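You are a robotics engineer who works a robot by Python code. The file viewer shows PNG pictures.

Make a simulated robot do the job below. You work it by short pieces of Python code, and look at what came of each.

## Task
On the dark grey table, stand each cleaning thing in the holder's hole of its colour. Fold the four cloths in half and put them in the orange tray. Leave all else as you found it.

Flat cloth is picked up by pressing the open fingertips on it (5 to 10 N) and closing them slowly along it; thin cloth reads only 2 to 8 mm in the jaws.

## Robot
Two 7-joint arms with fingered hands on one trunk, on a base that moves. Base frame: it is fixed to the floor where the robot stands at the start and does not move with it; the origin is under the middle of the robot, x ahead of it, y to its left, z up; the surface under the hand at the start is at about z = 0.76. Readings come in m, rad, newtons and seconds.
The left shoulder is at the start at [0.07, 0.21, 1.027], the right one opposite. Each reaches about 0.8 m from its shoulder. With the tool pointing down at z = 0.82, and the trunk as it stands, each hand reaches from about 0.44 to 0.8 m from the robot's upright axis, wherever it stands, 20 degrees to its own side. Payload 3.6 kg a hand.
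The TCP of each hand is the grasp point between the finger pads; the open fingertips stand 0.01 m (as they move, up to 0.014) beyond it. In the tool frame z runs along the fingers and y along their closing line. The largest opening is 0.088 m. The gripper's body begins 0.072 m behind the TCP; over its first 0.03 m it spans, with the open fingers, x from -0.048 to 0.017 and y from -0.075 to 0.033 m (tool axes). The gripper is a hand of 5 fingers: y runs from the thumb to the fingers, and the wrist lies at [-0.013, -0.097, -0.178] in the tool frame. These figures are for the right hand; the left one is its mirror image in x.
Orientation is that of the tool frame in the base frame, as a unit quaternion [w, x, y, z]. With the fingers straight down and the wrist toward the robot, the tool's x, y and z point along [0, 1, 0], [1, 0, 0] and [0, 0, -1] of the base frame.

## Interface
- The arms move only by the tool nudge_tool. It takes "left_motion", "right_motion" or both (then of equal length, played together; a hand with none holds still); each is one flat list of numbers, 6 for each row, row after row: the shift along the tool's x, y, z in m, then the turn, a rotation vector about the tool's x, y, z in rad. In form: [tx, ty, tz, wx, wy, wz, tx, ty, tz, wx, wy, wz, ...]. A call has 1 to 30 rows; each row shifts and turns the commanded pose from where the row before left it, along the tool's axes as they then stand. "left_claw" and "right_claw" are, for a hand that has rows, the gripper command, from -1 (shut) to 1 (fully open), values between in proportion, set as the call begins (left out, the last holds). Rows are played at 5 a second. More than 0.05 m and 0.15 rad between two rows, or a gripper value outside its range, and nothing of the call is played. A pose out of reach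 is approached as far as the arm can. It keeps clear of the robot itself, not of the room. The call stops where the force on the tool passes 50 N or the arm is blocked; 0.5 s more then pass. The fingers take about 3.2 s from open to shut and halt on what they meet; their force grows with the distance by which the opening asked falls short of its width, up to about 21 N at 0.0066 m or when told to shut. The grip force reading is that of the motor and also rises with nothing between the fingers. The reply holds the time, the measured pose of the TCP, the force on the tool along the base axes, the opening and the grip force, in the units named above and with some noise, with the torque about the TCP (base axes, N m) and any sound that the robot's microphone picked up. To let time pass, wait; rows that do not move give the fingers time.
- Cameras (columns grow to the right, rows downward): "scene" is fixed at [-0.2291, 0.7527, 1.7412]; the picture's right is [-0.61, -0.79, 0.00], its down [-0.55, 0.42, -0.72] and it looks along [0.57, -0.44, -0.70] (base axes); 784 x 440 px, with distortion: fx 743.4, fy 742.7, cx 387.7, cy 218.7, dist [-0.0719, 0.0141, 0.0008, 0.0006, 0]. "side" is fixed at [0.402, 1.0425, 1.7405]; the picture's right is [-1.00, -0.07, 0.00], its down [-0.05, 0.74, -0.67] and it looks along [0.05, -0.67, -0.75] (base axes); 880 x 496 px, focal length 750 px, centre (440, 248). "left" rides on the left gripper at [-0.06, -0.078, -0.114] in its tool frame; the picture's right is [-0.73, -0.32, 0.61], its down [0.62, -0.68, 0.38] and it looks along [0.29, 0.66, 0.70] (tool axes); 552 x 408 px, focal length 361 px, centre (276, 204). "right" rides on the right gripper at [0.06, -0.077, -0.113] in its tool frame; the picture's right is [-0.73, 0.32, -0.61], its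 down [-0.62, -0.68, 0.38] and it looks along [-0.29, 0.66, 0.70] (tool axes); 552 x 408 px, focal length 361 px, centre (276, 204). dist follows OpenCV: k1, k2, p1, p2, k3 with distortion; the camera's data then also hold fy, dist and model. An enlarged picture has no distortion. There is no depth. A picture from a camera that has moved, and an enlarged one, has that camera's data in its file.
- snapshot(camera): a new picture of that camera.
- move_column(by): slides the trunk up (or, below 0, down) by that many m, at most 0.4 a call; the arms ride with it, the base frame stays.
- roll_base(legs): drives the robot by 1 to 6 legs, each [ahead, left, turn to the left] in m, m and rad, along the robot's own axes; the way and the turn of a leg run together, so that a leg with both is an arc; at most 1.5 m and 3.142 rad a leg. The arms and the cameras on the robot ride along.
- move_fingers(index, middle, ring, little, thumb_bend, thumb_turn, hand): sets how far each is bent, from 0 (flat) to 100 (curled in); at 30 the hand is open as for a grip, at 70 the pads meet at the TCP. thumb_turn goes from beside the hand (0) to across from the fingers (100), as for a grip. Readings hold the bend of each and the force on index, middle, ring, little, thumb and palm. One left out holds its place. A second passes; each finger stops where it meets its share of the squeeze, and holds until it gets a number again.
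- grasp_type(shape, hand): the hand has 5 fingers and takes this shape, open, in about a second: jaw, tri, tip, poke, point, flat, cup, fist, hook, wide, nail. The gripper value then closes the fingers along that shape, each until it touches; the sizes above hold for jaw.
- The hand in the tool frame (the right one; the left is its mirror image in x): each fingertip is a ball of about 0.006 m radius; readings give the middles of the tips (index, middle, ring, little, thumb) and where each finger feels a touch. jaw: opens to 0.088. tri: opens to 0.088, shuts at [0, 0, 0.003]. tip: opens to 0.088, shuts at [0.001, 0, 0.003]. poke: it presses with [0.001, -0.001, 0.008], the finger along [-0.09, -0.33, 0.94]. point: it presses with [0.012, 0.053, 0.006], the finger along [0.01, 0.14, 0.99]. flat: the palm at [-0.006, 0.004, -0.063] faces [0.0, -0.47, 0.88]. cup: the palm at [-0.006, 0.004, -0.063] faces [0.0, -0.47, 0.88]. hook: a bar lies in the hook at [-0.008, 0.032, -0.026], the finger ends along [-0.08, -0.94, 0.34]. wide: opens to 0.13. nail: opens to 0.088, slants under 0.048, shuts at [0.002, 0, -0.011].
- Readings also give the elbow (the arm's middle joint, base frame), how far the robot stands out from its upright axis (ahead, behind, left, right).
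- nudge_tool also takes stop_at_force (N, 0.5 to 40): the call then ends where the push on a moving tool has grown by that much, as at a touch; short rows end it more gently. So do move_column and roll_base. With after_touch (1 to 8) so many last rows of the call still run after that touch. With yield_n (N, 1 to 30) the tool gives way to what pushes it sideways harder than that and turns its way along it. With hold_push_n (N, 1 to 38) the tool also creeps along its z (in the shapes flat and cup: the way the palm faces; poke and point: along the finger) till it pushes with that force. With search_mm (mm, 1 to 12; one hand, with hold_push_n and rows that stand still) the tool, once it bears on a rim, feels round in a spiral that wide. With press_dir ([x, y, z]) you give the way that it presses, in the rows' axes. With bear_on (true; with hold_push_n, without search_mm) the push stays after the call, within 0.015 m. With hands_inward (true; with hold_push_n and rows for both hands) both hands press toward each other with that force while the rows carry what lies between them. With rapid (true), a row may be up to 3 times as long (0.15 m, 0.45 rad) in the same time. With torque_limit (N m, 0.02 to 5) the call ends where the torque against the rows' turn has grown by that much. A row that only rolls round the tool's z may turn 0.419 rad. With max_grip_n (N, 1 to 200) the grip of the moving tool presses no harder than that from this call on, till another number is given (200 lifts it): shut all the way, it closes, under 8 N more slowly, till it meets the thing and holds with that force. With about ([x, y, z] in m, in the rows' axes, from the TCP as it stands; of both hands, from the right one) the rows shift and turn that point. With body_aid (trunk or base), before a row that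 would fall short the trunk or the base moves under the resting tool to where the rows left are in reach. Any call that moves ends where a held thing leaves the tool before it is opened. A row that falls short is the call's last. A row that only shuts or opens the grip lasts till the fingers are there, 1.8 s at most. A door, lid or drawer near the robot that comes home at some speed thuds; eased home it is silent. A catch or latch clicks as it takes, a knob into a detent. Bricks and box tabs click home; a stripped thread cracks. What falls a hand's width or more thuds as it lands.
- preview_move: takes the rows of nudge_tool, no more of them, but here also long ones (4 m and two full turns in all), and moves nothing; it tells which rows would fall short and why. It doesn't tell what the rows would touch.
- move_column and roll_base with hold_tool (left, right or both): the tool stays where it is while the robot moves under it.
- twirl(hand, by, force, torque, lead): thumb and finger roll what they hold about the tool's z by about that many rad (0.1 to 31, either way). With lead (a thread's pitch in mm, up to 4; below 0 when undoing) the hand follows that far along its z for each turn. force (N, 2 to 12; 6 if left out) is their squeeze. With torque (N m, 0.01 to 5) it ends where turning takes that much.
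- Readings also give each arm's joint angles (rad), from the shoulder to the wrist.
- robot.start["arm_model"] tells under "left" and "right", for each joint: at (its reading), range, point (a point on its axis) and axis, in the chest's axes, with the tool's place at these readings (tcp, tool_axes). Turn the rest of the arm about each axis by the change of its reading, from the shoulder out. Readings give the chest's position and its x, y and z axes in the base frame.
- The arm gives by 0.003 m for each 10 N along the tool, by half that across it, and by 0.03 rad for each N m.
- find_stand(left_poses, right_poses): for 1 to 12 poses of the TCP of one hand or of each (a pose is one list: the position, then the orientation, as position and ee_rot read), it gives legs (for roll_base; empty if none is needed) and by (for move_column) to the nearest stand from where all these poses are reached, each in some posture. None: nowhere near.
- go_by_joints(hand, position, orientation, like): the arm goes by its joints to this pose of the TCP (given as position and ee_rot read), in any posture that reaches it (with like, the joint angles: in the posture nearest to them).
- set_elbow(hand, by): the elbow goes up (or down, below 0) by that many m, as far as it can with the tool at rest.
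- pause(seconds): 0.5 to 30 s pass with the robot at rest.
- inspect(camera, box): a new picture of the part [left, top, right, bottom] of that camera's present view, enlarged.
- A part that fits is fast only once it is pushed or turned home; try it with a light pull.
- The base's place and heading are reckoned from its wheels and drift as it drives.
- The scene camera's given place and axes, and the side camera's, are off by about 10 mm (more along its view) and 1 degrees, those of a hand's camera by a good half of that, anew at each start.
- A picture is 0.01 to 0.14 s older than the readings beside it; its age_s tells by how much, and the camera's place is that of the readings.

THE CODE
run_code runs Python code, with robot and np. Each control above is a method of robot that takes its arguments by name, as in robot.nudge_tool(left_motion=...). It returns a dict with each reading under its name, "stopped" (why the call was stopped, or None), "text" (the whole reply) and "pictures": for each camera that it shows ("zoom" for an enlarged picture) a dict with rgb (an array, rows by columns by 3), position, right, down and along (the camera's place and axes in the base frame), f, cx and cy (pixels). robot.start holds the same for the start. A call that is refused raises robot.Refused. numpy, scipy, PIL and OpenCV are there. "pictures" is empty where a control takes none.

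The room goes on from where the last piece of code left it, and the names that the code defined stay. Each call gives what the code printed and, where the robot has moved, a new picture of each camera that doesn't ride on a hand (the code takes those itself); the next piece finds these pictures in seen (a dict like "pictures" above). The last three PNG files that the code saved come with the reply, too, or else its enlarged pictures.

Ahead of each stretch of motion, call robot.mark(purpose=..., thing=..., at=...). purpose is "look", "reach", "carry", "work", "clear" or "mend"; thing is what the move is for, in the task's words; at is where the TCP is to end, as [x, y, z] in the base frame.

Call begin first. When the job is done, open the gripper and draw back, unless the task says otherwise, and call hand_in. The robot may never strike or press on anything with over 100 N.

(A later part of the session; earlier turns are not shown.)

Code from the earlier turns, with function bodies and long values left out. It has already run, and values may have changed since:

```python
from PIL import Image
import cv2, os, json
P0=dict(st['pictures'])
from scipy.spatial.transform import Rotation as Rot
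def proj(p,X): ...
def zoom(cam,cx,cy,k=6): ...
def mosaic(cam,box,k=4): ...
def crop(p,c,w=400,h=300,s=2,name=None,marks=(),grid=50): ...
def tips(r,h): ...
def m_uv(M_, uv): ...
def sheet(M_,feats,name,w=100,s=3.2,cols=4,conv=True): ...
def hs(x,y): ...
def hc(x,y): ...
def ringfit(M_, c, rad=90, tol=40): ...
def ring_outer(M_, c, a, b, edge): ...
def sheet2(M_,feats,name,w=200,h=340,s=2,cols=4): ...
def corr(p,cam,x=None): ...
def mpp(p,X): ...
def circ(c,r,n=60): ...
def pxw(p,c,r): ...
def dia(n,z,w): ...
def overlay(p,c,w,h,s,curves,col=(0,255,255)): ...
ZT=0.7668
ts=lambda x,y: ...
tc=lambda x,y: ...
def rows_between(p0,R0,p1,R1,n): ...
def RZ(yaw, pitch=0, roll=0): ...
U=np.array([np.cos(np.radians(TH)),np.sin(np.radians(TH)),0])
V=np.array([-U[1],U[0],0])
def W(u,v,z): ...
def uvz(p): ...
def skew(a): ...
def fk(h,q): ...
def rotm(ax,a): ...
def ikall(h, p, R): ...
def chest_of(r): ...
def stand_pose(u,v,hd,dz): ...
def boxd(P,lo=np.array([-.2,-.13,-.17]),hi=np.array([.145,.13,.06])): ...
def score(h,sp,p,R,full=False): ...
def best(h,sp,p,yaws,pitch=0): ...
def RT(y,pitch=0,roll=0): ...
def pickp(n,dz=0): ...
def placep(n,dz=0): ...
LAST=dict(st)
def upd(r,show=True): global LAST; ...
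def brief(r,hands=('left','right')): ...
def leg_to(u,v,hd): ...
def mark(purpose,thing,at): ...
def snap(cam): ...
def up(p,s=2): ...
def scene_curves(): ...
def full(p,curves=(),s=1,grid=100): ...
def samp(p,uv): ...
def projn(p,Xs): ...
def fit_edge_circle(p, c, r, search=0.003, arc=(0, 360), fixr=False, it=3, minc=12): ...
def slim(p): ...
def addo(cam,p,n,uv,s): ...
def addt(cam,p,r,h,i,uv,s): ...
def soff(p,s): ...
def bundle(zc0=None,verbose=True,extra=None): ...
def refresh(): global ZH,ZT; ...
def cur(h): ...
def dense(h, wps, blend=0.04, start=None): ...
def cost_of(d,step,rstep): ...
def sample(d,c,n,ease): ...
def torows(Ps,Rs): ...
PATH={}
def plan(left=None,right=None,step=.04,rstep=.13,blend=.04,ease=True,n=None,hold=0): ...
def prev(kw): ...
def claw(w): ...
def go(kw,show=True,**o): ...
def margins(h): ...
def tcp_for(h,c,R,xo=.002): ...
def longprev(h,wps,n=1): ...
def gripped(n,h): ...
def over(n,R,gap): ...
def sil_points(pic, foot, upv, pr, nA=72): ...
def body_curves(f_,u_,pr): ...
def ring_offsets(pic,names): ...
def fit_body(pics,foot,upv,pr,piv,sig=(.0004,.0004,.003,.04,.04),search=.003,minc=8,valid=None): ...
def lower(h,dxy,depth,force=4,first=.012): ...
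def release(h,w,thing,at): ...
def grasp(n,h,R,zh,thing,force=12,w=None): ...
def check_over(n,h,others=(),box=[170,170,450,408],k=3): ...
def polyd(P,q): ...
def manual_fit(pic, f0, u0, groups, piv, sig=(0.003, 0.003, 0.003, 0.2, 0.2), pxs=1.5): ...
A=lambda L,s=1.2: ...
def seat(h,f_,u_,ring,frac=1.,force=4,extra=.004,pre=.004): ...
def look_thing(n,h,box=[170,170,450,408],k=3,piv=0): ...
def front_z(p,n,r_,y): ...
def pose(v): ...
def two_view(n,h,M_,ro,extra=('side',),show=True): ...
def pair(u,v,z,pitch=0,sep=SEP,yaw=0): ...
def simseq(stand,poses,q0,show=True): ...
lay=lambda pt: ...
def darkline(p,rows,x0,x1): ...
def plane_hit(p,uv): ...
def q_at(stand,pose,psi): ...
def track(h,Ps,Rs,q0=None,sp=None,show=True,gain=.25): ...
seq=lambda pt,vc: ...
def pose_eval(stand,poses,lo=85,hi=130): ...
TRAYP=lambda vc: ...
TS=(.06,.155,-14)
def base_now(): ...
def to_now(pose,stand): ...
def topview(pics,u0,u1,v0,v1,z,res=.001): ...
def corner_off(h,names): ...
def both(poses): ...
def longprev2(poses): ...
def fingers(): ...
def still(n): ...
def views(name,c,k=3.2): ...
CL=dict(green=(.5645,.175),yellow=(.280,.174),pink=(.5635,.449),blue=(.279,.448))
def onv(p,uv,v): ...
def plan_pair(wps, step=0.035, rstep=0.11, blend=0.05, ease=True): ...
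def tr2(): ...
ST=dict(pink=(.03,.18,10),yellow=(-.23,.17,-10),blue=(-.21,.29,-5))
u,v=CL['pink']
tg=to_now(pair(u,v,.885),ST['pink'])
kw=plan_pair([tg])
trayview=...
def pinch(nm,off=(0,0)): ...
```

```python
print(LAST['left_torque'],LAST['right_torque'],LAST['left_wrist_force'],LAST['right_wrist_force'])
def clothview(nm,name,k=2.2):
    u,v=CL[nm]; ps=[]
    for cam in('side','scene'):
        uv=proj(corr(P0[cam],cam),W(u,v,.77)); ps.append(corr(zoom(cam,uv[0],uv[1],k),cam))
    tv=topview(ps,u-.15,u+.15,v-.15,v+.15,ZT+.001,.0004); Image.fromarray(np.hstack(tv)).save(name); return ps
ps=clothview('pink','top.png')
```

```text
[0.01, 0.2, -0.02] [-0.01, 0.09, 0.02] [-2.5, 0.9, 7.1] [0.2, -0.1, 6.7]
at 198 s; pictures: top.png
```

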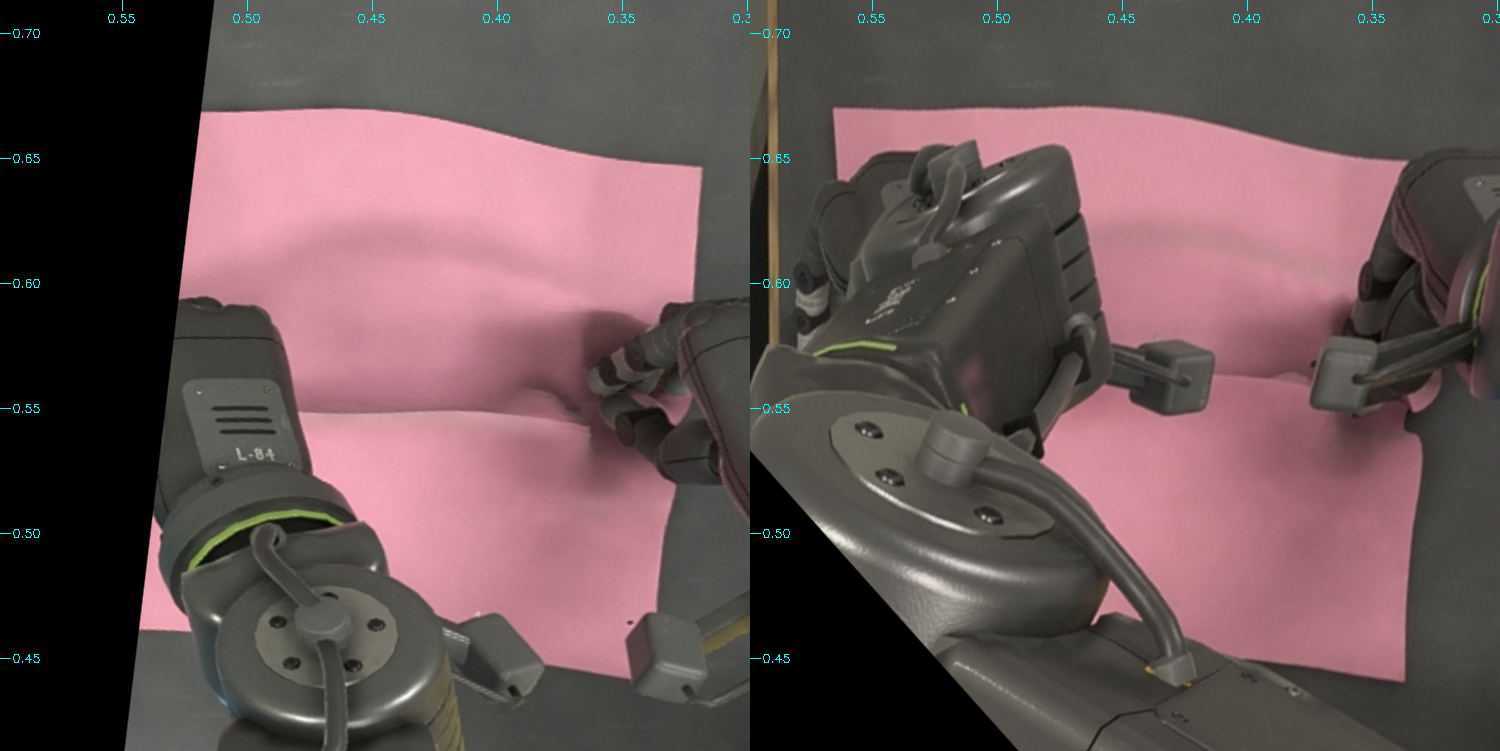

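```python
p0,R0=cur('right'); tgt=W(.5425,uvz(p0)[1],.7725); mark('mend','pink cloth',tgt)
Rr=RT(0,2.)
Ps=np.array([p0,p0+[0,0,.005],p0+[0,0,.008],p0+[0,0,.008],(p0+tgt)/2*[1,1,0]+[0,0,.779],tgt+[0,0,.006],tgt+[0,0,.006],tgt+[0,0,.006]])
r=go(dict(right_motion=torows(Ps,np.array([R0]*4+[Rr]*4))),right_claw=claw(.048)); t0_=np.array(r['right_torque']); print(t0_,r['right_wrist_force'])
ps=clothview('pink','top.png'); views('b.png',W(.56,.42,.8))
```

```text
t 199.1 stopped: None
  > right joints allow a turn about the tool's z of: [0.524, -1.222]
  right uvz [0.5419 0.3583 0.7758] yaw -0.5 tilt 1.9 F [0.4, 0.3, 0.5] w 0.0468 g 0.2 q [1.13, -0.06, -1.79, 1.18, -2.64, 1.29, -1.39] elb [0.396 0.074 1.055]
[-0.02  0.07 -0.04] [0.4, 0.3, 0.5]
at 199 s; pictures: scene, side, top.png, b.png
```

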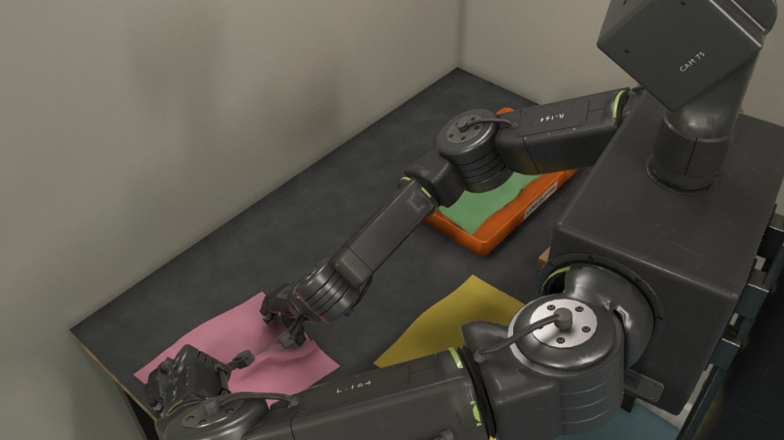

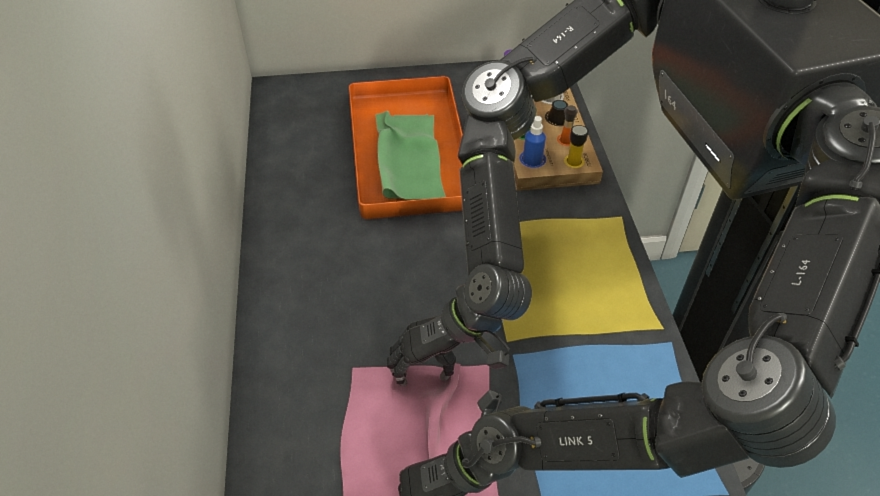

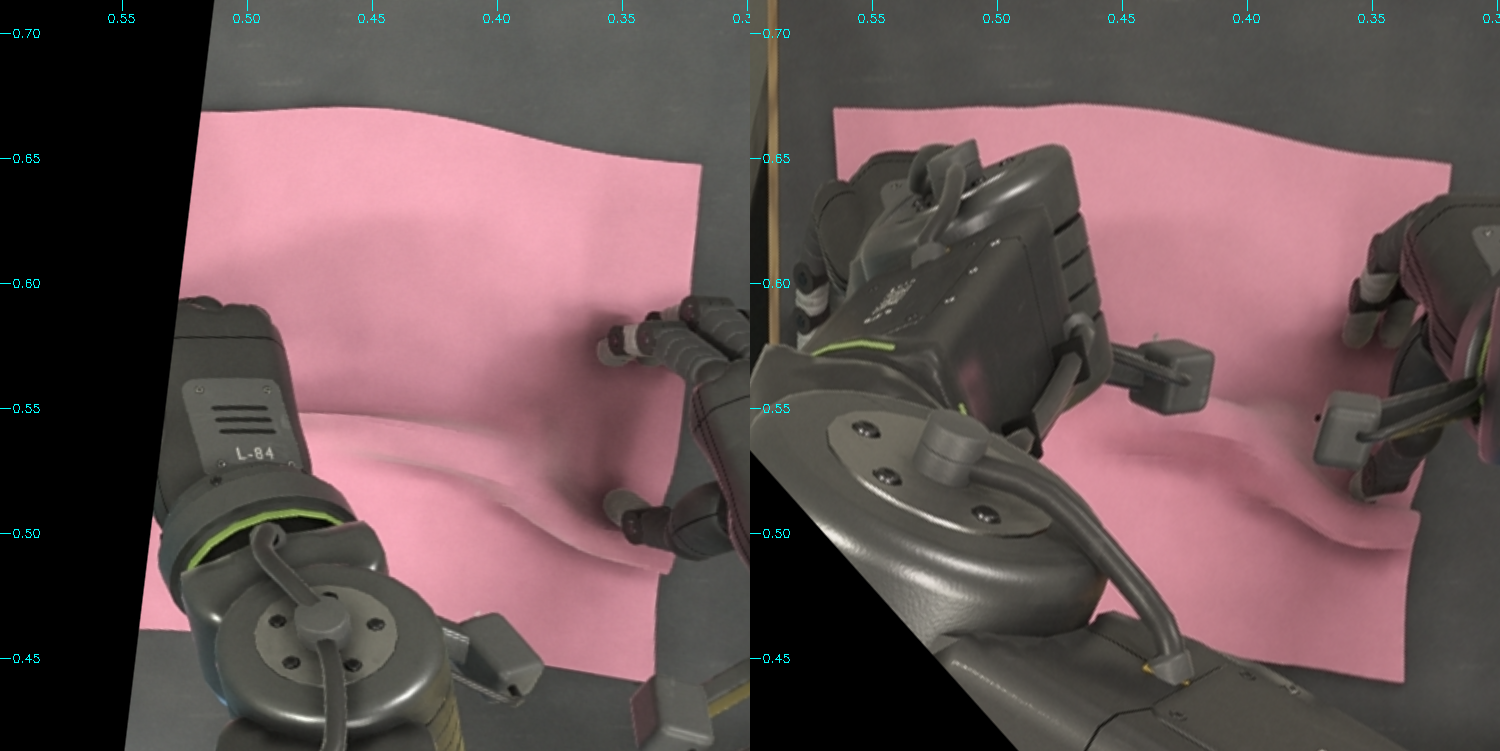

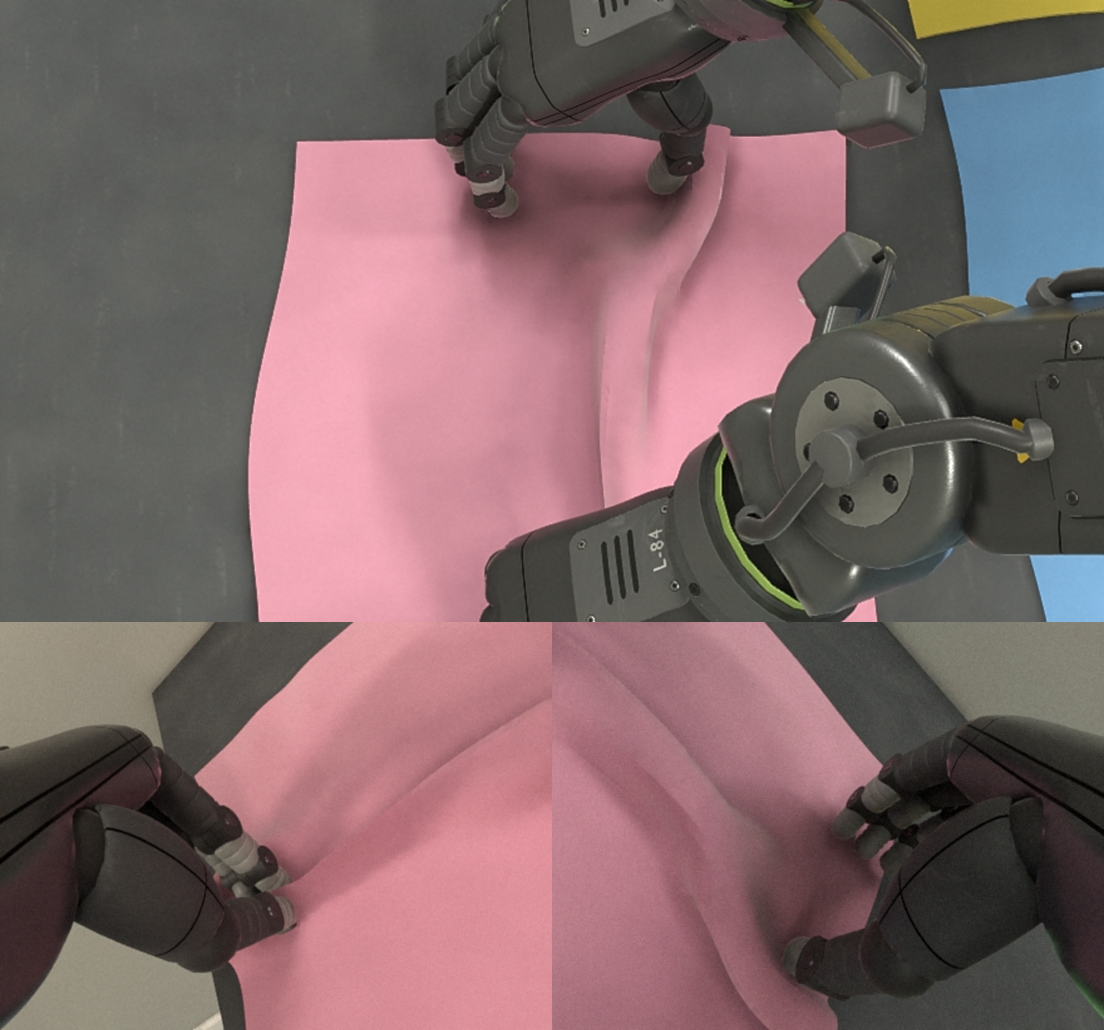

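```python
p0,R0=cur('right'); mark('mend','pink cloth',p0+.04*U)
Rf=RT(0,-4); go(dict(right_motion=torows(np.array([p0,p0-[0,0,.002]]),np.array([R0,Rf]))),show=False)
r=go(dict(right_motion=[0.]*6*3),hold_push_n=5,show=False)
p1,R1=cur('right'); r=go(dict(right_motion=torows(np.array([p1+U*.04*i/6 for i in range(7)]),np.array([R1]*7))),hold_push_n=5)
ps=clothview('pink','top.png'); views('b.png',W(.56,.42,.8))
```

```text
t 202.5 stopped: None
  > right joints allow a turn about the tool's z of: [0.349, -0.873]
  right uvz [0.5813 0.3602 0.7724] yaw 0.3 tilt 3.5 F [-3.1, -0.2, 5.9] w 0.0484 g 0.1 q [1.14, -0.12, -1.73, 0.91, -2.48, 1.13, -1.61] elb [0.392 0.091 1.061]
at 202 s; pictures: scene, side, top.png, b.png
```

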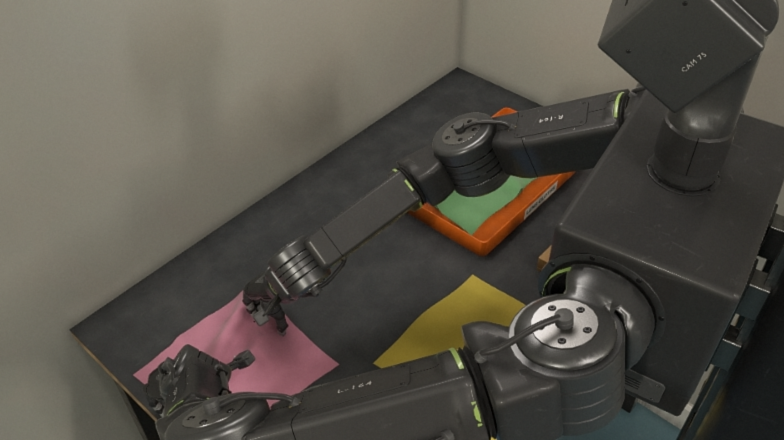

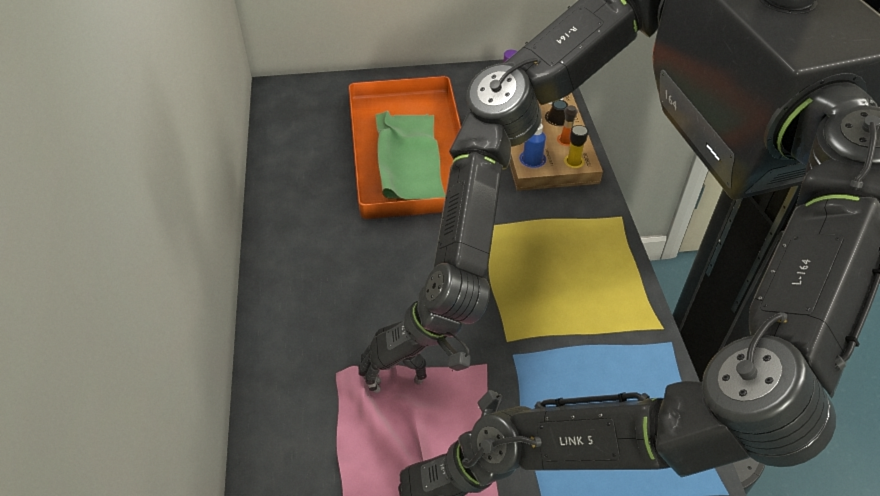

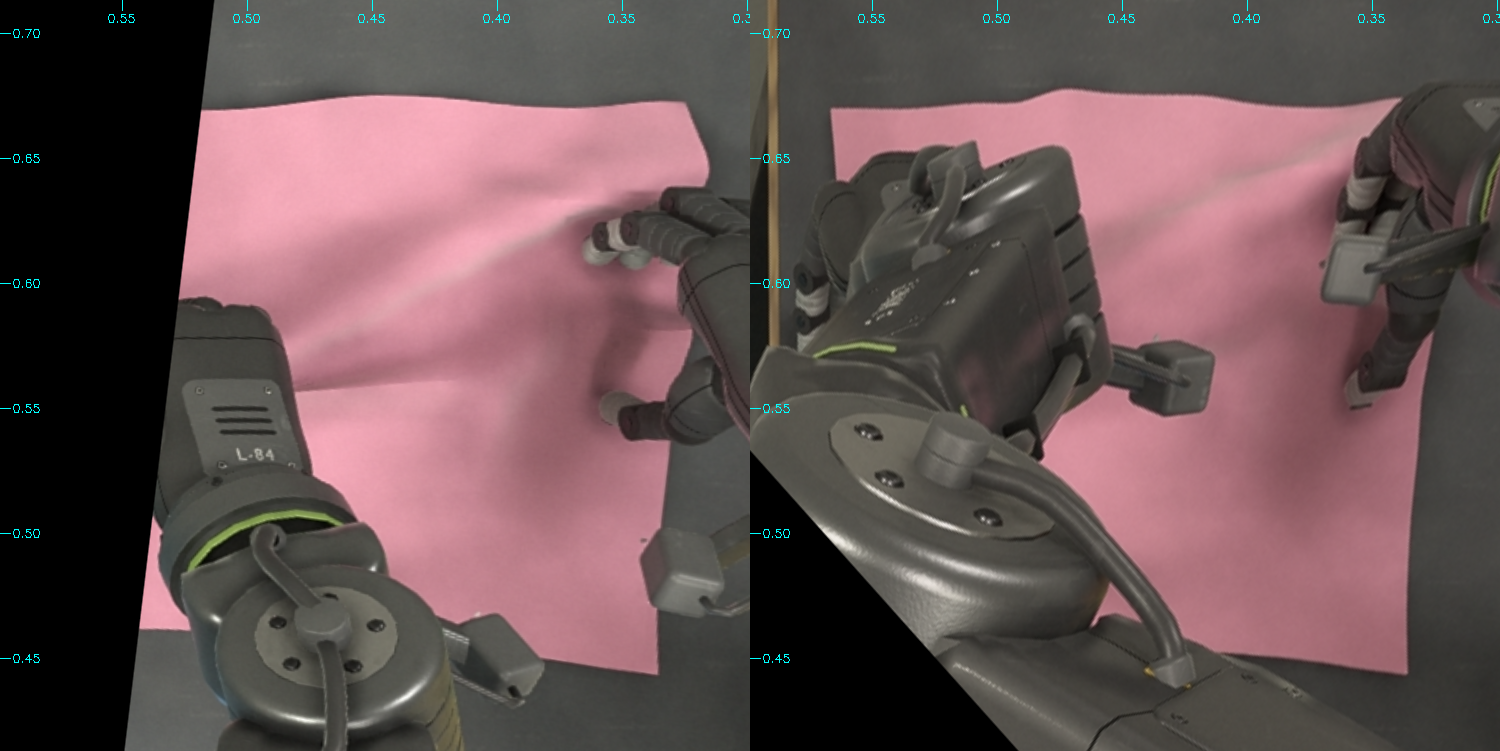

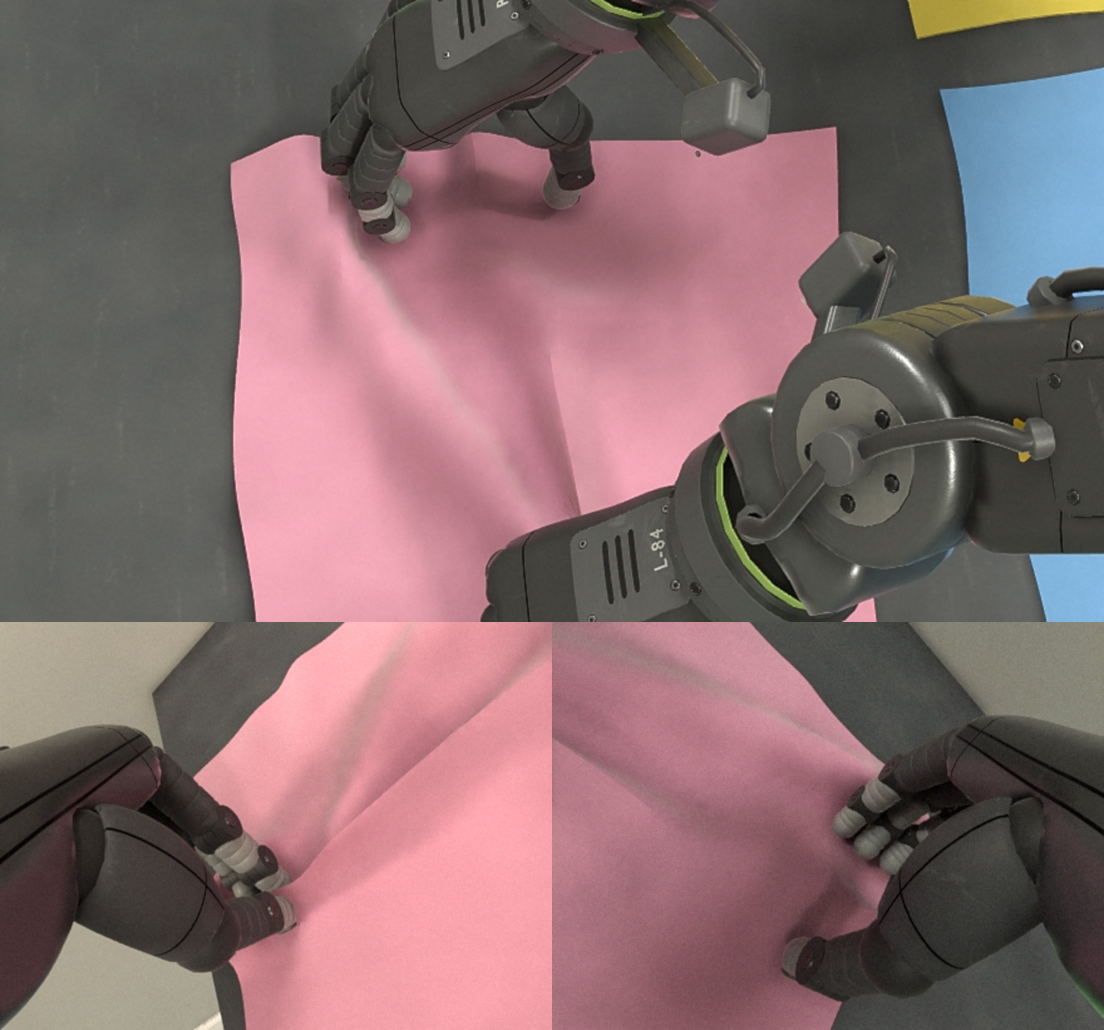

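```python
p0,R0=cur('right'); tgt=W(.5575,.359,.7722); mark('mend','pink cloth',tgt); Rr=RT(0,.9)
Ps=np.array([p0,p0+[0,0,.008],p0+[0,0,.011]-.008*U,tgt+[0,0,.01]+.004*U,tgt+[0,0,.007],tgt+[0,0,.004]])
r=go(dict(right_motion=torows(Ps,np.array([R0,R0,RT(0,-1.5),Rr,Rr,Rr]))),right_claw=claw(.058)); t0_=np.array(r['right_torque']); f0_=np.array(r['right_wrist_force'])
r=go(dict(right_motion=[0.]*6*8),hold_push_n=9)
def cop(r,h,t0_,f0_):
    t=np.array(r[h+'_torque'])-t0_; f=np.array(r[h+'_wrist_force'])-f0_; x=-((t@V)+.009*(f@U))/f[2]; print(h,'force',uvz(f).round(1),'torque',uvz(t).round(2),'centre of pressure along u %.3f'%x); return x
cop(r,'right',t0_,f0_); fingers()
```

```text
t 203.9 stopped: None
  > right joints allow a turn about the tool's z of: [0.524, -1.047]
  right uvz [0.5589 0.3581 0.7738] yaw -0.1 tilt 0.6 F [0.5, -0.4, 0.6] w 0.0568 g 0.1 q [1.14, -0.08, -1.79, 1.08, -2.58, 1.23, -1.46] elb [0.395 0.08  1.059]
t 206.2 stopped: None
  > right joints allow a turn about the tool's z of: [0.524, -1.047]
  right uvz [0.558  0.3587 0.7706] yaw -0.1 tilt 0.5 F [-0.1, 0.1, 9.6] w 0.0575 g 4.6 q [1.13, -0.09, -1.79, 1.06, -2.58, 1.22, -1.46] elb [0.394 0.083 1.057]
right force [-0.5  0.6  9. ] torque [-0.07  0.07 -0.05] centre of pressure along u -0.008
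  left tips [[-0.0043, -0.002, 0.0015], [0.0068, -0.0017, 0.0018], [0.0225, -0.0011, 0.0001], [-0.0008, -0.0114, 0.002]] f [0.1, 0.1, 0.1, 0.0, 0.0, 0.0]
  right tips [[0.0053, 0.0316, 0.0036], [-0.0098, 0.0351, 0.0021], [-0.0233, 0.0295, 0.0005], [-0.0002, -0.0341, 0.0018]] f [0.1, 0.1, 0.1, 0.0, 0.1, 0.0]
at 206 s; pictures: scene, side
```

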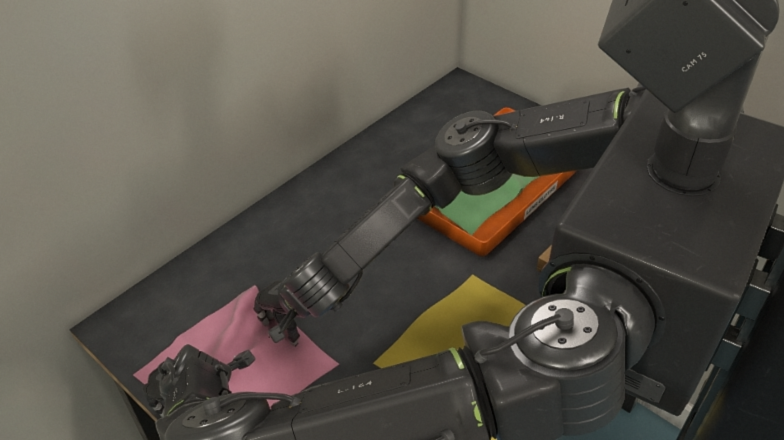

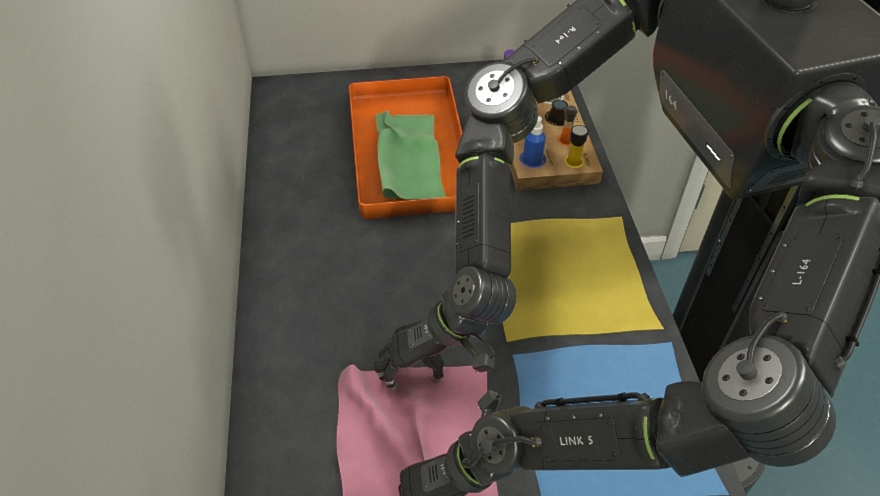

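```python
ps=clothview('pink','top0.png')
r=go(dict(right_motion=[0.]*6*9),hold_push_n=9,right_claw=-1); fingers()
ps=clothview('pink','top.png'); views('b.png',W(.56,.42,.8))
```

```text
t 209.0 stopped: None
  > right joints allow a turn about the tool's z of: [0.524, -1.047]
  right uvz [0.5594 0.3571 0.7706] yaw -0.2 tilt 0.8 F [2.3, -2.3, 11.3] w 0.0075 g 21.5 q [1.13, -0.09, -1.79, 1.06, -2.59, 1.21, -1.46] elb [0.394 0.082 1.057]
  left tips [[-0.0043, -0.002, 0.0015], [0.0068, -0.0017, 0.0018], [0.0225, -0.0011, 0.0001], [-0.0008, -0.0114, 0.002]] f [0.1, 0.0, 0.0, 0.0, 0.0, 0.0]
  right tips [[0.0114, 0.0093, 0.0025], [-0.0087, 0.0086, 0.0029], [-0.0234, 0.0041, -0.0006], [0.0049, -0.001, -0.0022]] f [0.1, 0.0, 0.0, 0.0, 0.0, 0.0]
at 210 s; pictures: scene, side, top0.png, top.png, b.png
```

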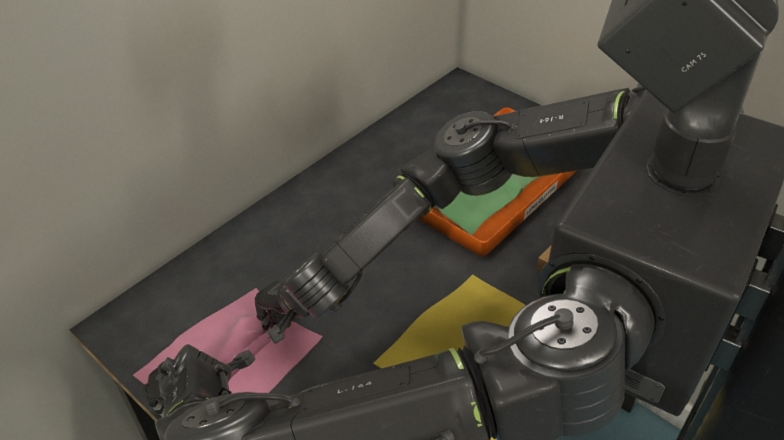

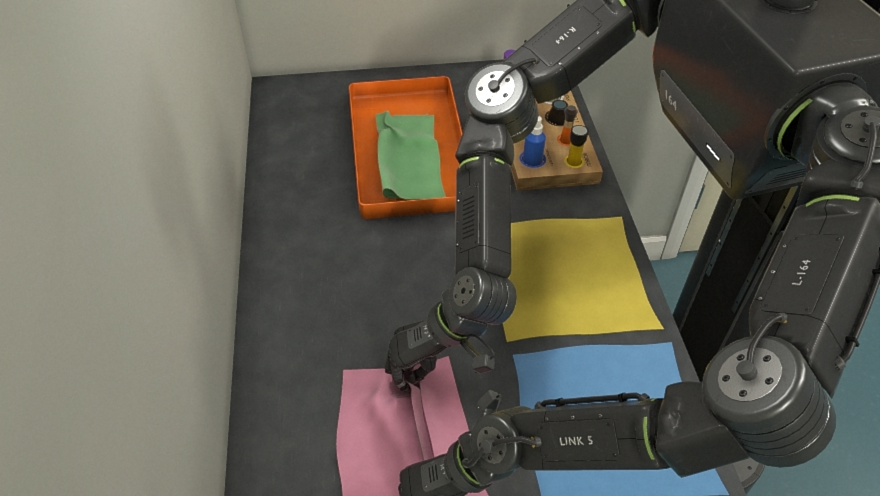

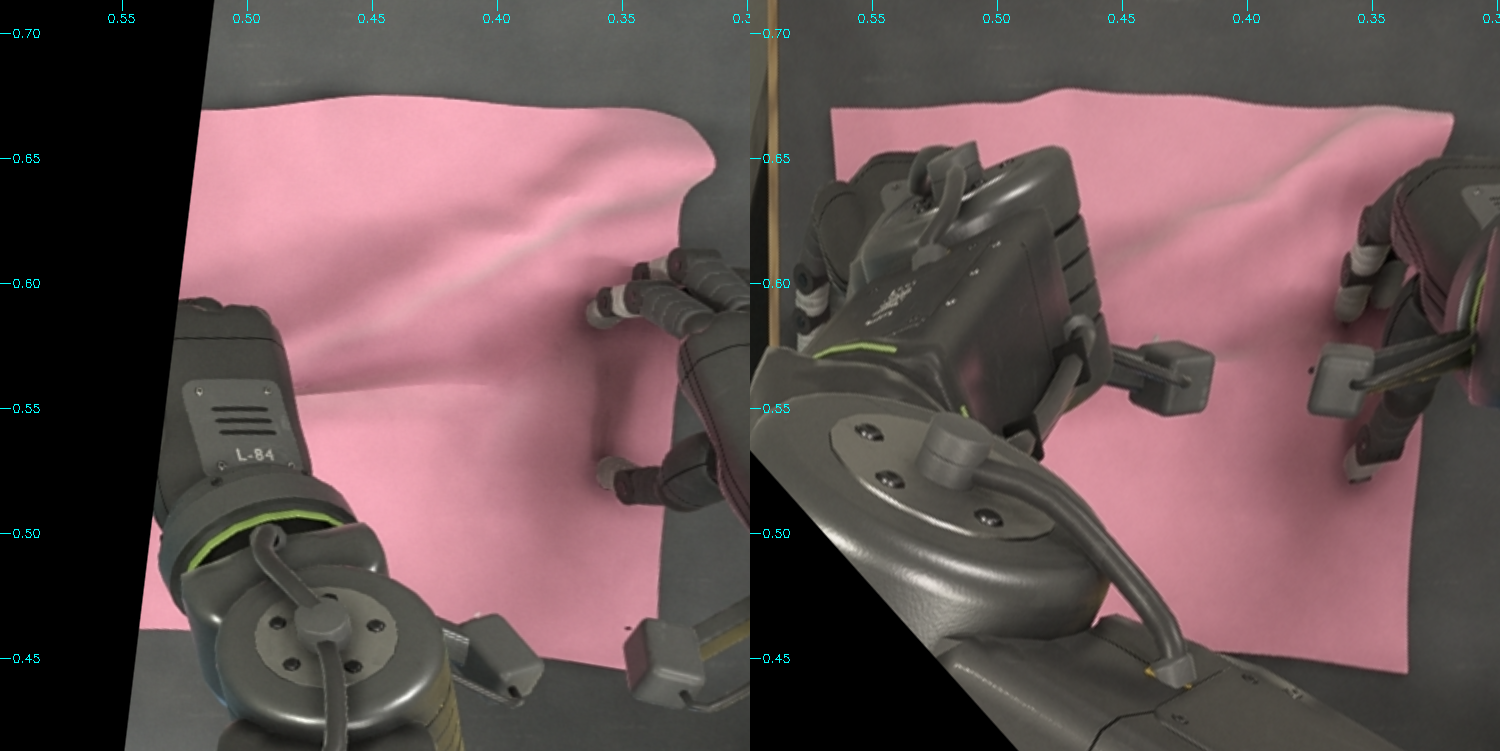

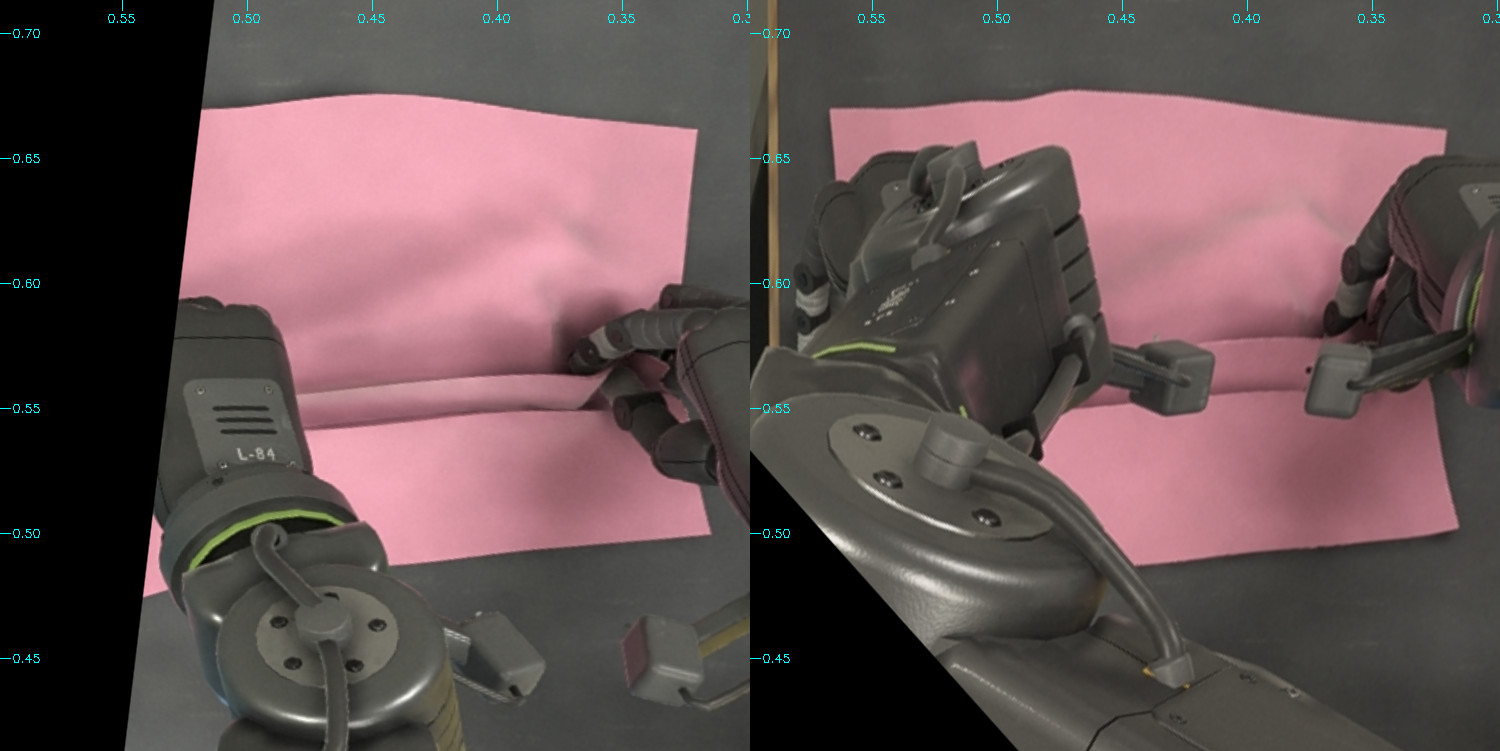

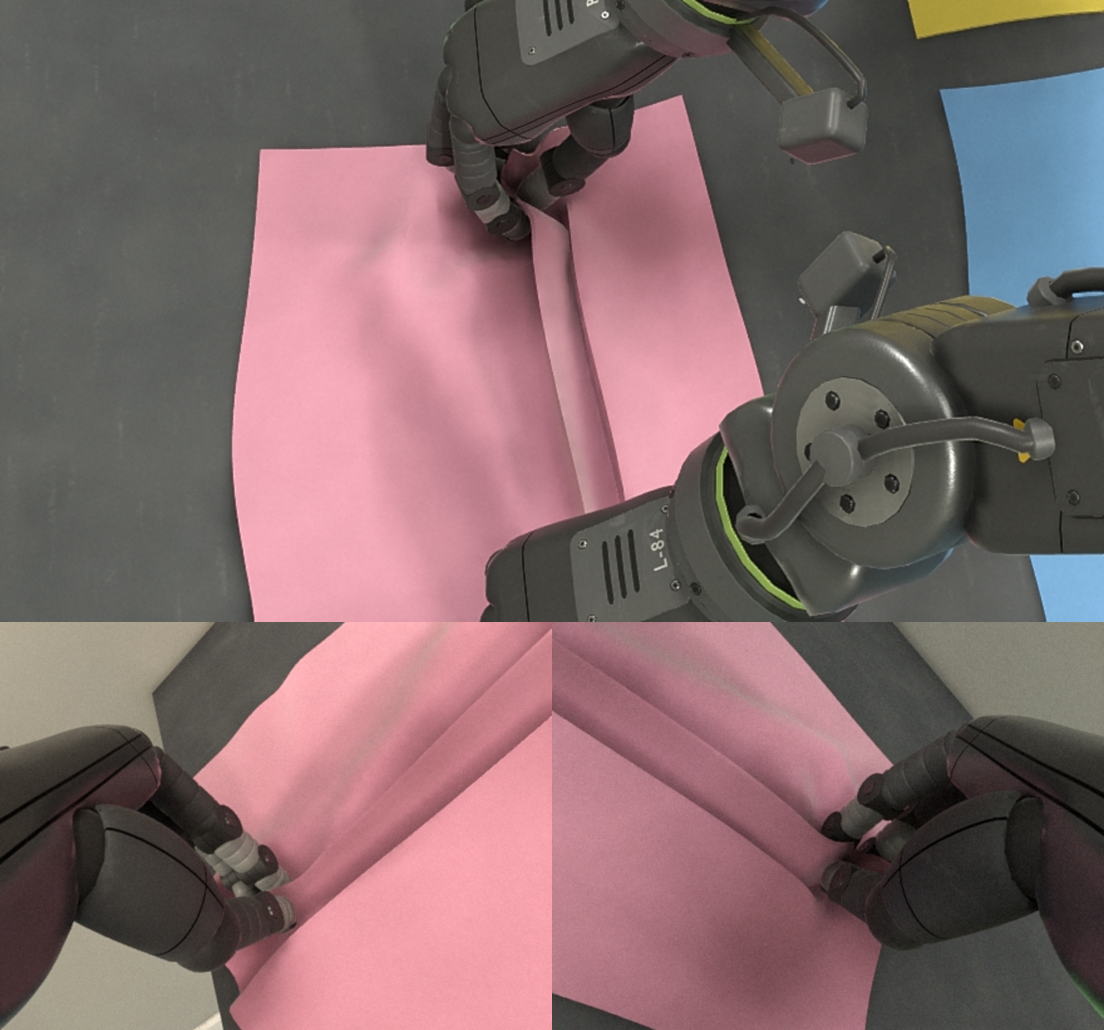

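```python
mark('work','pink cloth',W(.56,.45,.92))
kw=plan_pair([pair(.56,.451,.80,0,sep=.184),pair(.56,.44,.925,-4,sep=.184)],step=.022); tr2()
if prev(kw): r=go(kw); fingers()
views('a.png',W(.56,.42,.85),k=2.6)
```

```text
left q [ 1.49  0.97 -1.72  1.66  1.15 -0.88  0.69] err 0.0000 margin 0.53 elbow min [0.22 0.63 1.13] max [0.24 0.66 1.17]
right q [ 1.66 -0.02 -1.97  1.38 -2.01  1.23 -1.41] err 0.0000 margin 0.17 elbow min [0.4  0.06 1.06] max [0.43 0.09 1.21]
preview 9 rows: ['every row is in reach']
t 212.1 stopped: None
  > left joints allow a turn about the tool's z of: [1.571, -1.745]
  > right joints allow a turn about the tool's z of: [0.698, -1.047]
  left uvz [0.5604 0.5335 0.9221] yaw -0.0 tilt 3.9 F [0.7, 0.0, -0.2] w 0.0 g 21.4 q [1.8, 0.91, -2.16, 1.68, 1.23, -0.69, 0.82] elb [0.227 0.654 1.224]
  right uvz [0.5599 0.3489 0.9211] yaw 0.3 tilt 4.3 F [0.3, 0.5, 0.3] w 0.0018 g 20.9 q [1.63, 0.01, -1.92, 1.4, -2.05, 1.26, -1.42] elb [0.434 0.059 1.2  ]
  left tips [[-0.0049, -0.0005, 0.0018], [0.0068, -0.0017, 0.0018], [0.0225, -0.0011, 0.0001], [-0.0002, -0.011, 0.0011]] f [0.1, 0.1, 0.0, 0.0, 0.0, 0.1]
  right tips [[0.0066, 0.0098, 0.0049], [-0.0096, 0.0069, 0.0031], [-0.0234, 0.0005, -0.0001], [0.0011, 0.0007, -0.0004]] f [0.0, 0.0, 0.0, 0.1, 0.0, 0.0]
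at 214 s; pictures: scene, side, a.png
```

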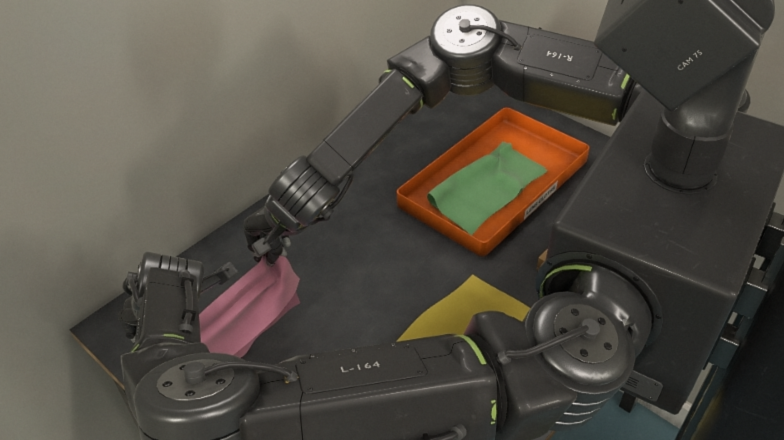

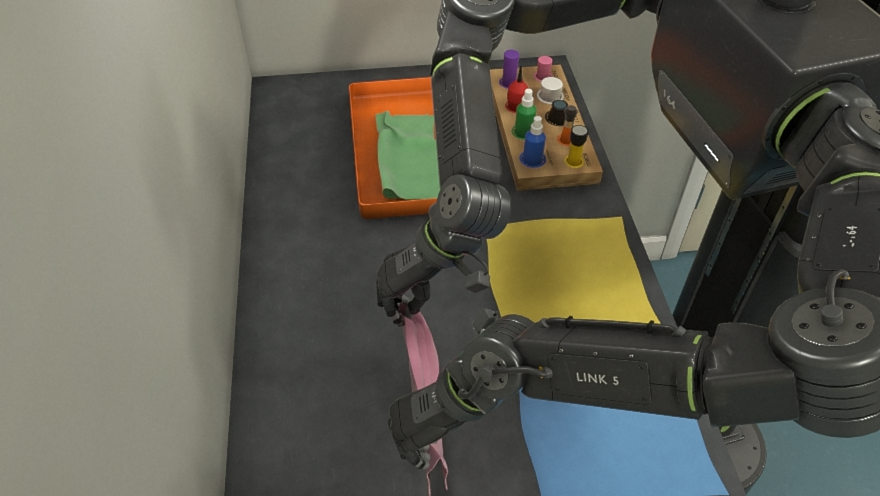

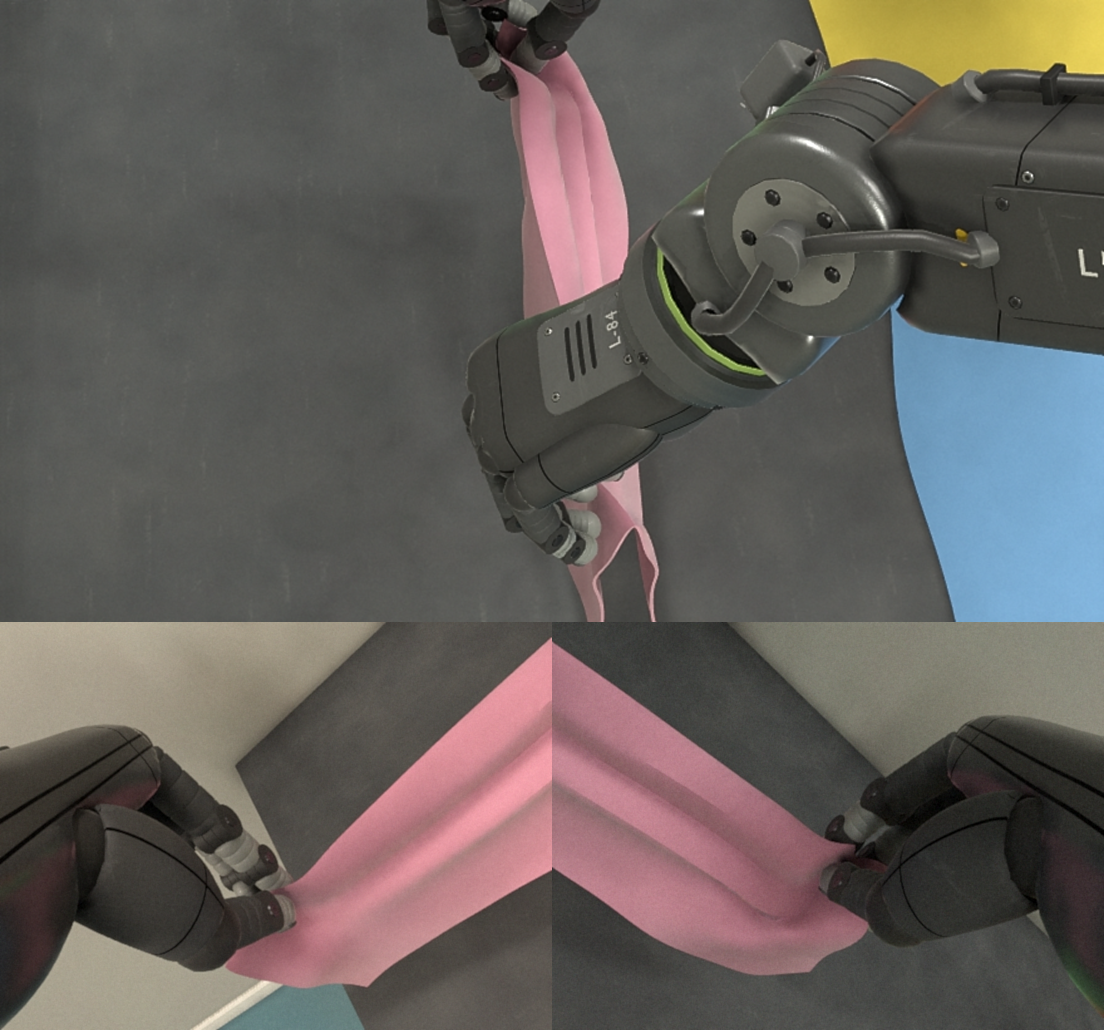

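```python
a=corr(zoom('scene',255,305,4),'scene'); b=corr(zoom('side',432,460,6),'side')
Image.fromarray(np.vstack([crop(a,(392,220),784,440,1.5),crop(b,(440,248),784,496,1.5)])).save('a.png'); print(b['cx'],b['cy'])
```

```text
488.0 -991.4
at 215 s; pictures: a.png
```

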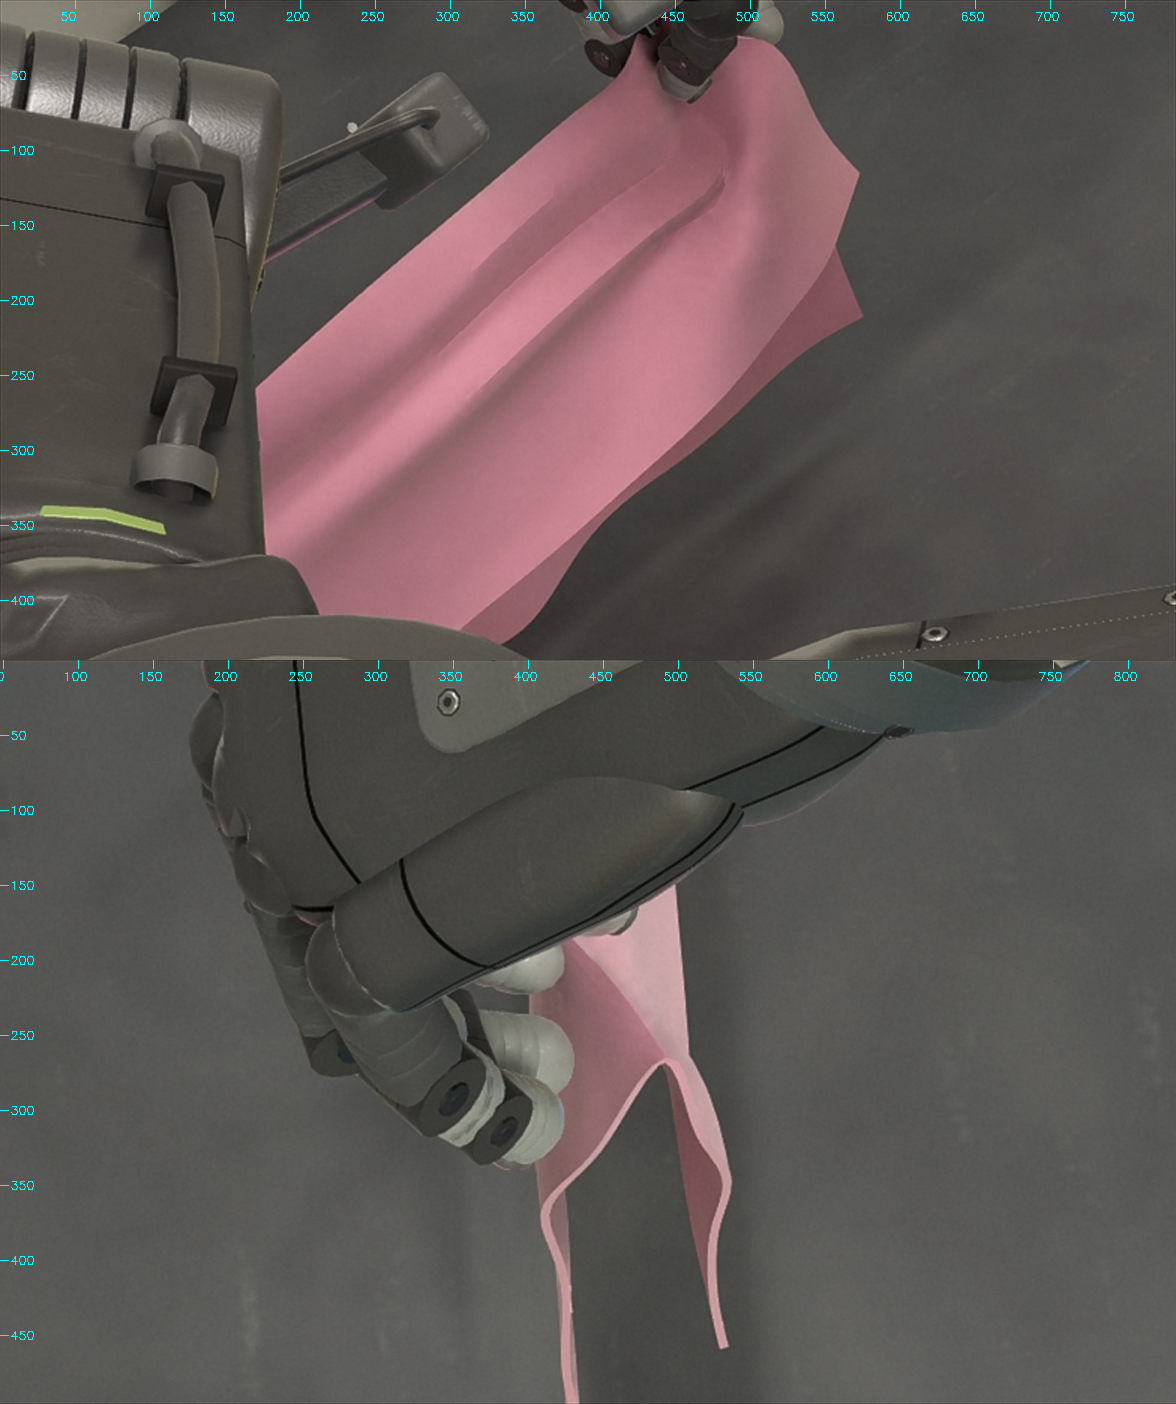

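```python
views('b.png',W(.56,.44,.85),3.0); trayview('tray.png')
s=snap('side'); Image.fromarray(np.vstack([s['rgb'],cv2.resize(snap('scene')['rgb'],(880,494))])).save('a.png')
print(leg_to(*TS))
```

```text
[0.03038339318083048, -0.020535761211648164, -0.41299655442984406]
at 215 s; pictures: b.png, tray.png, a.png
```

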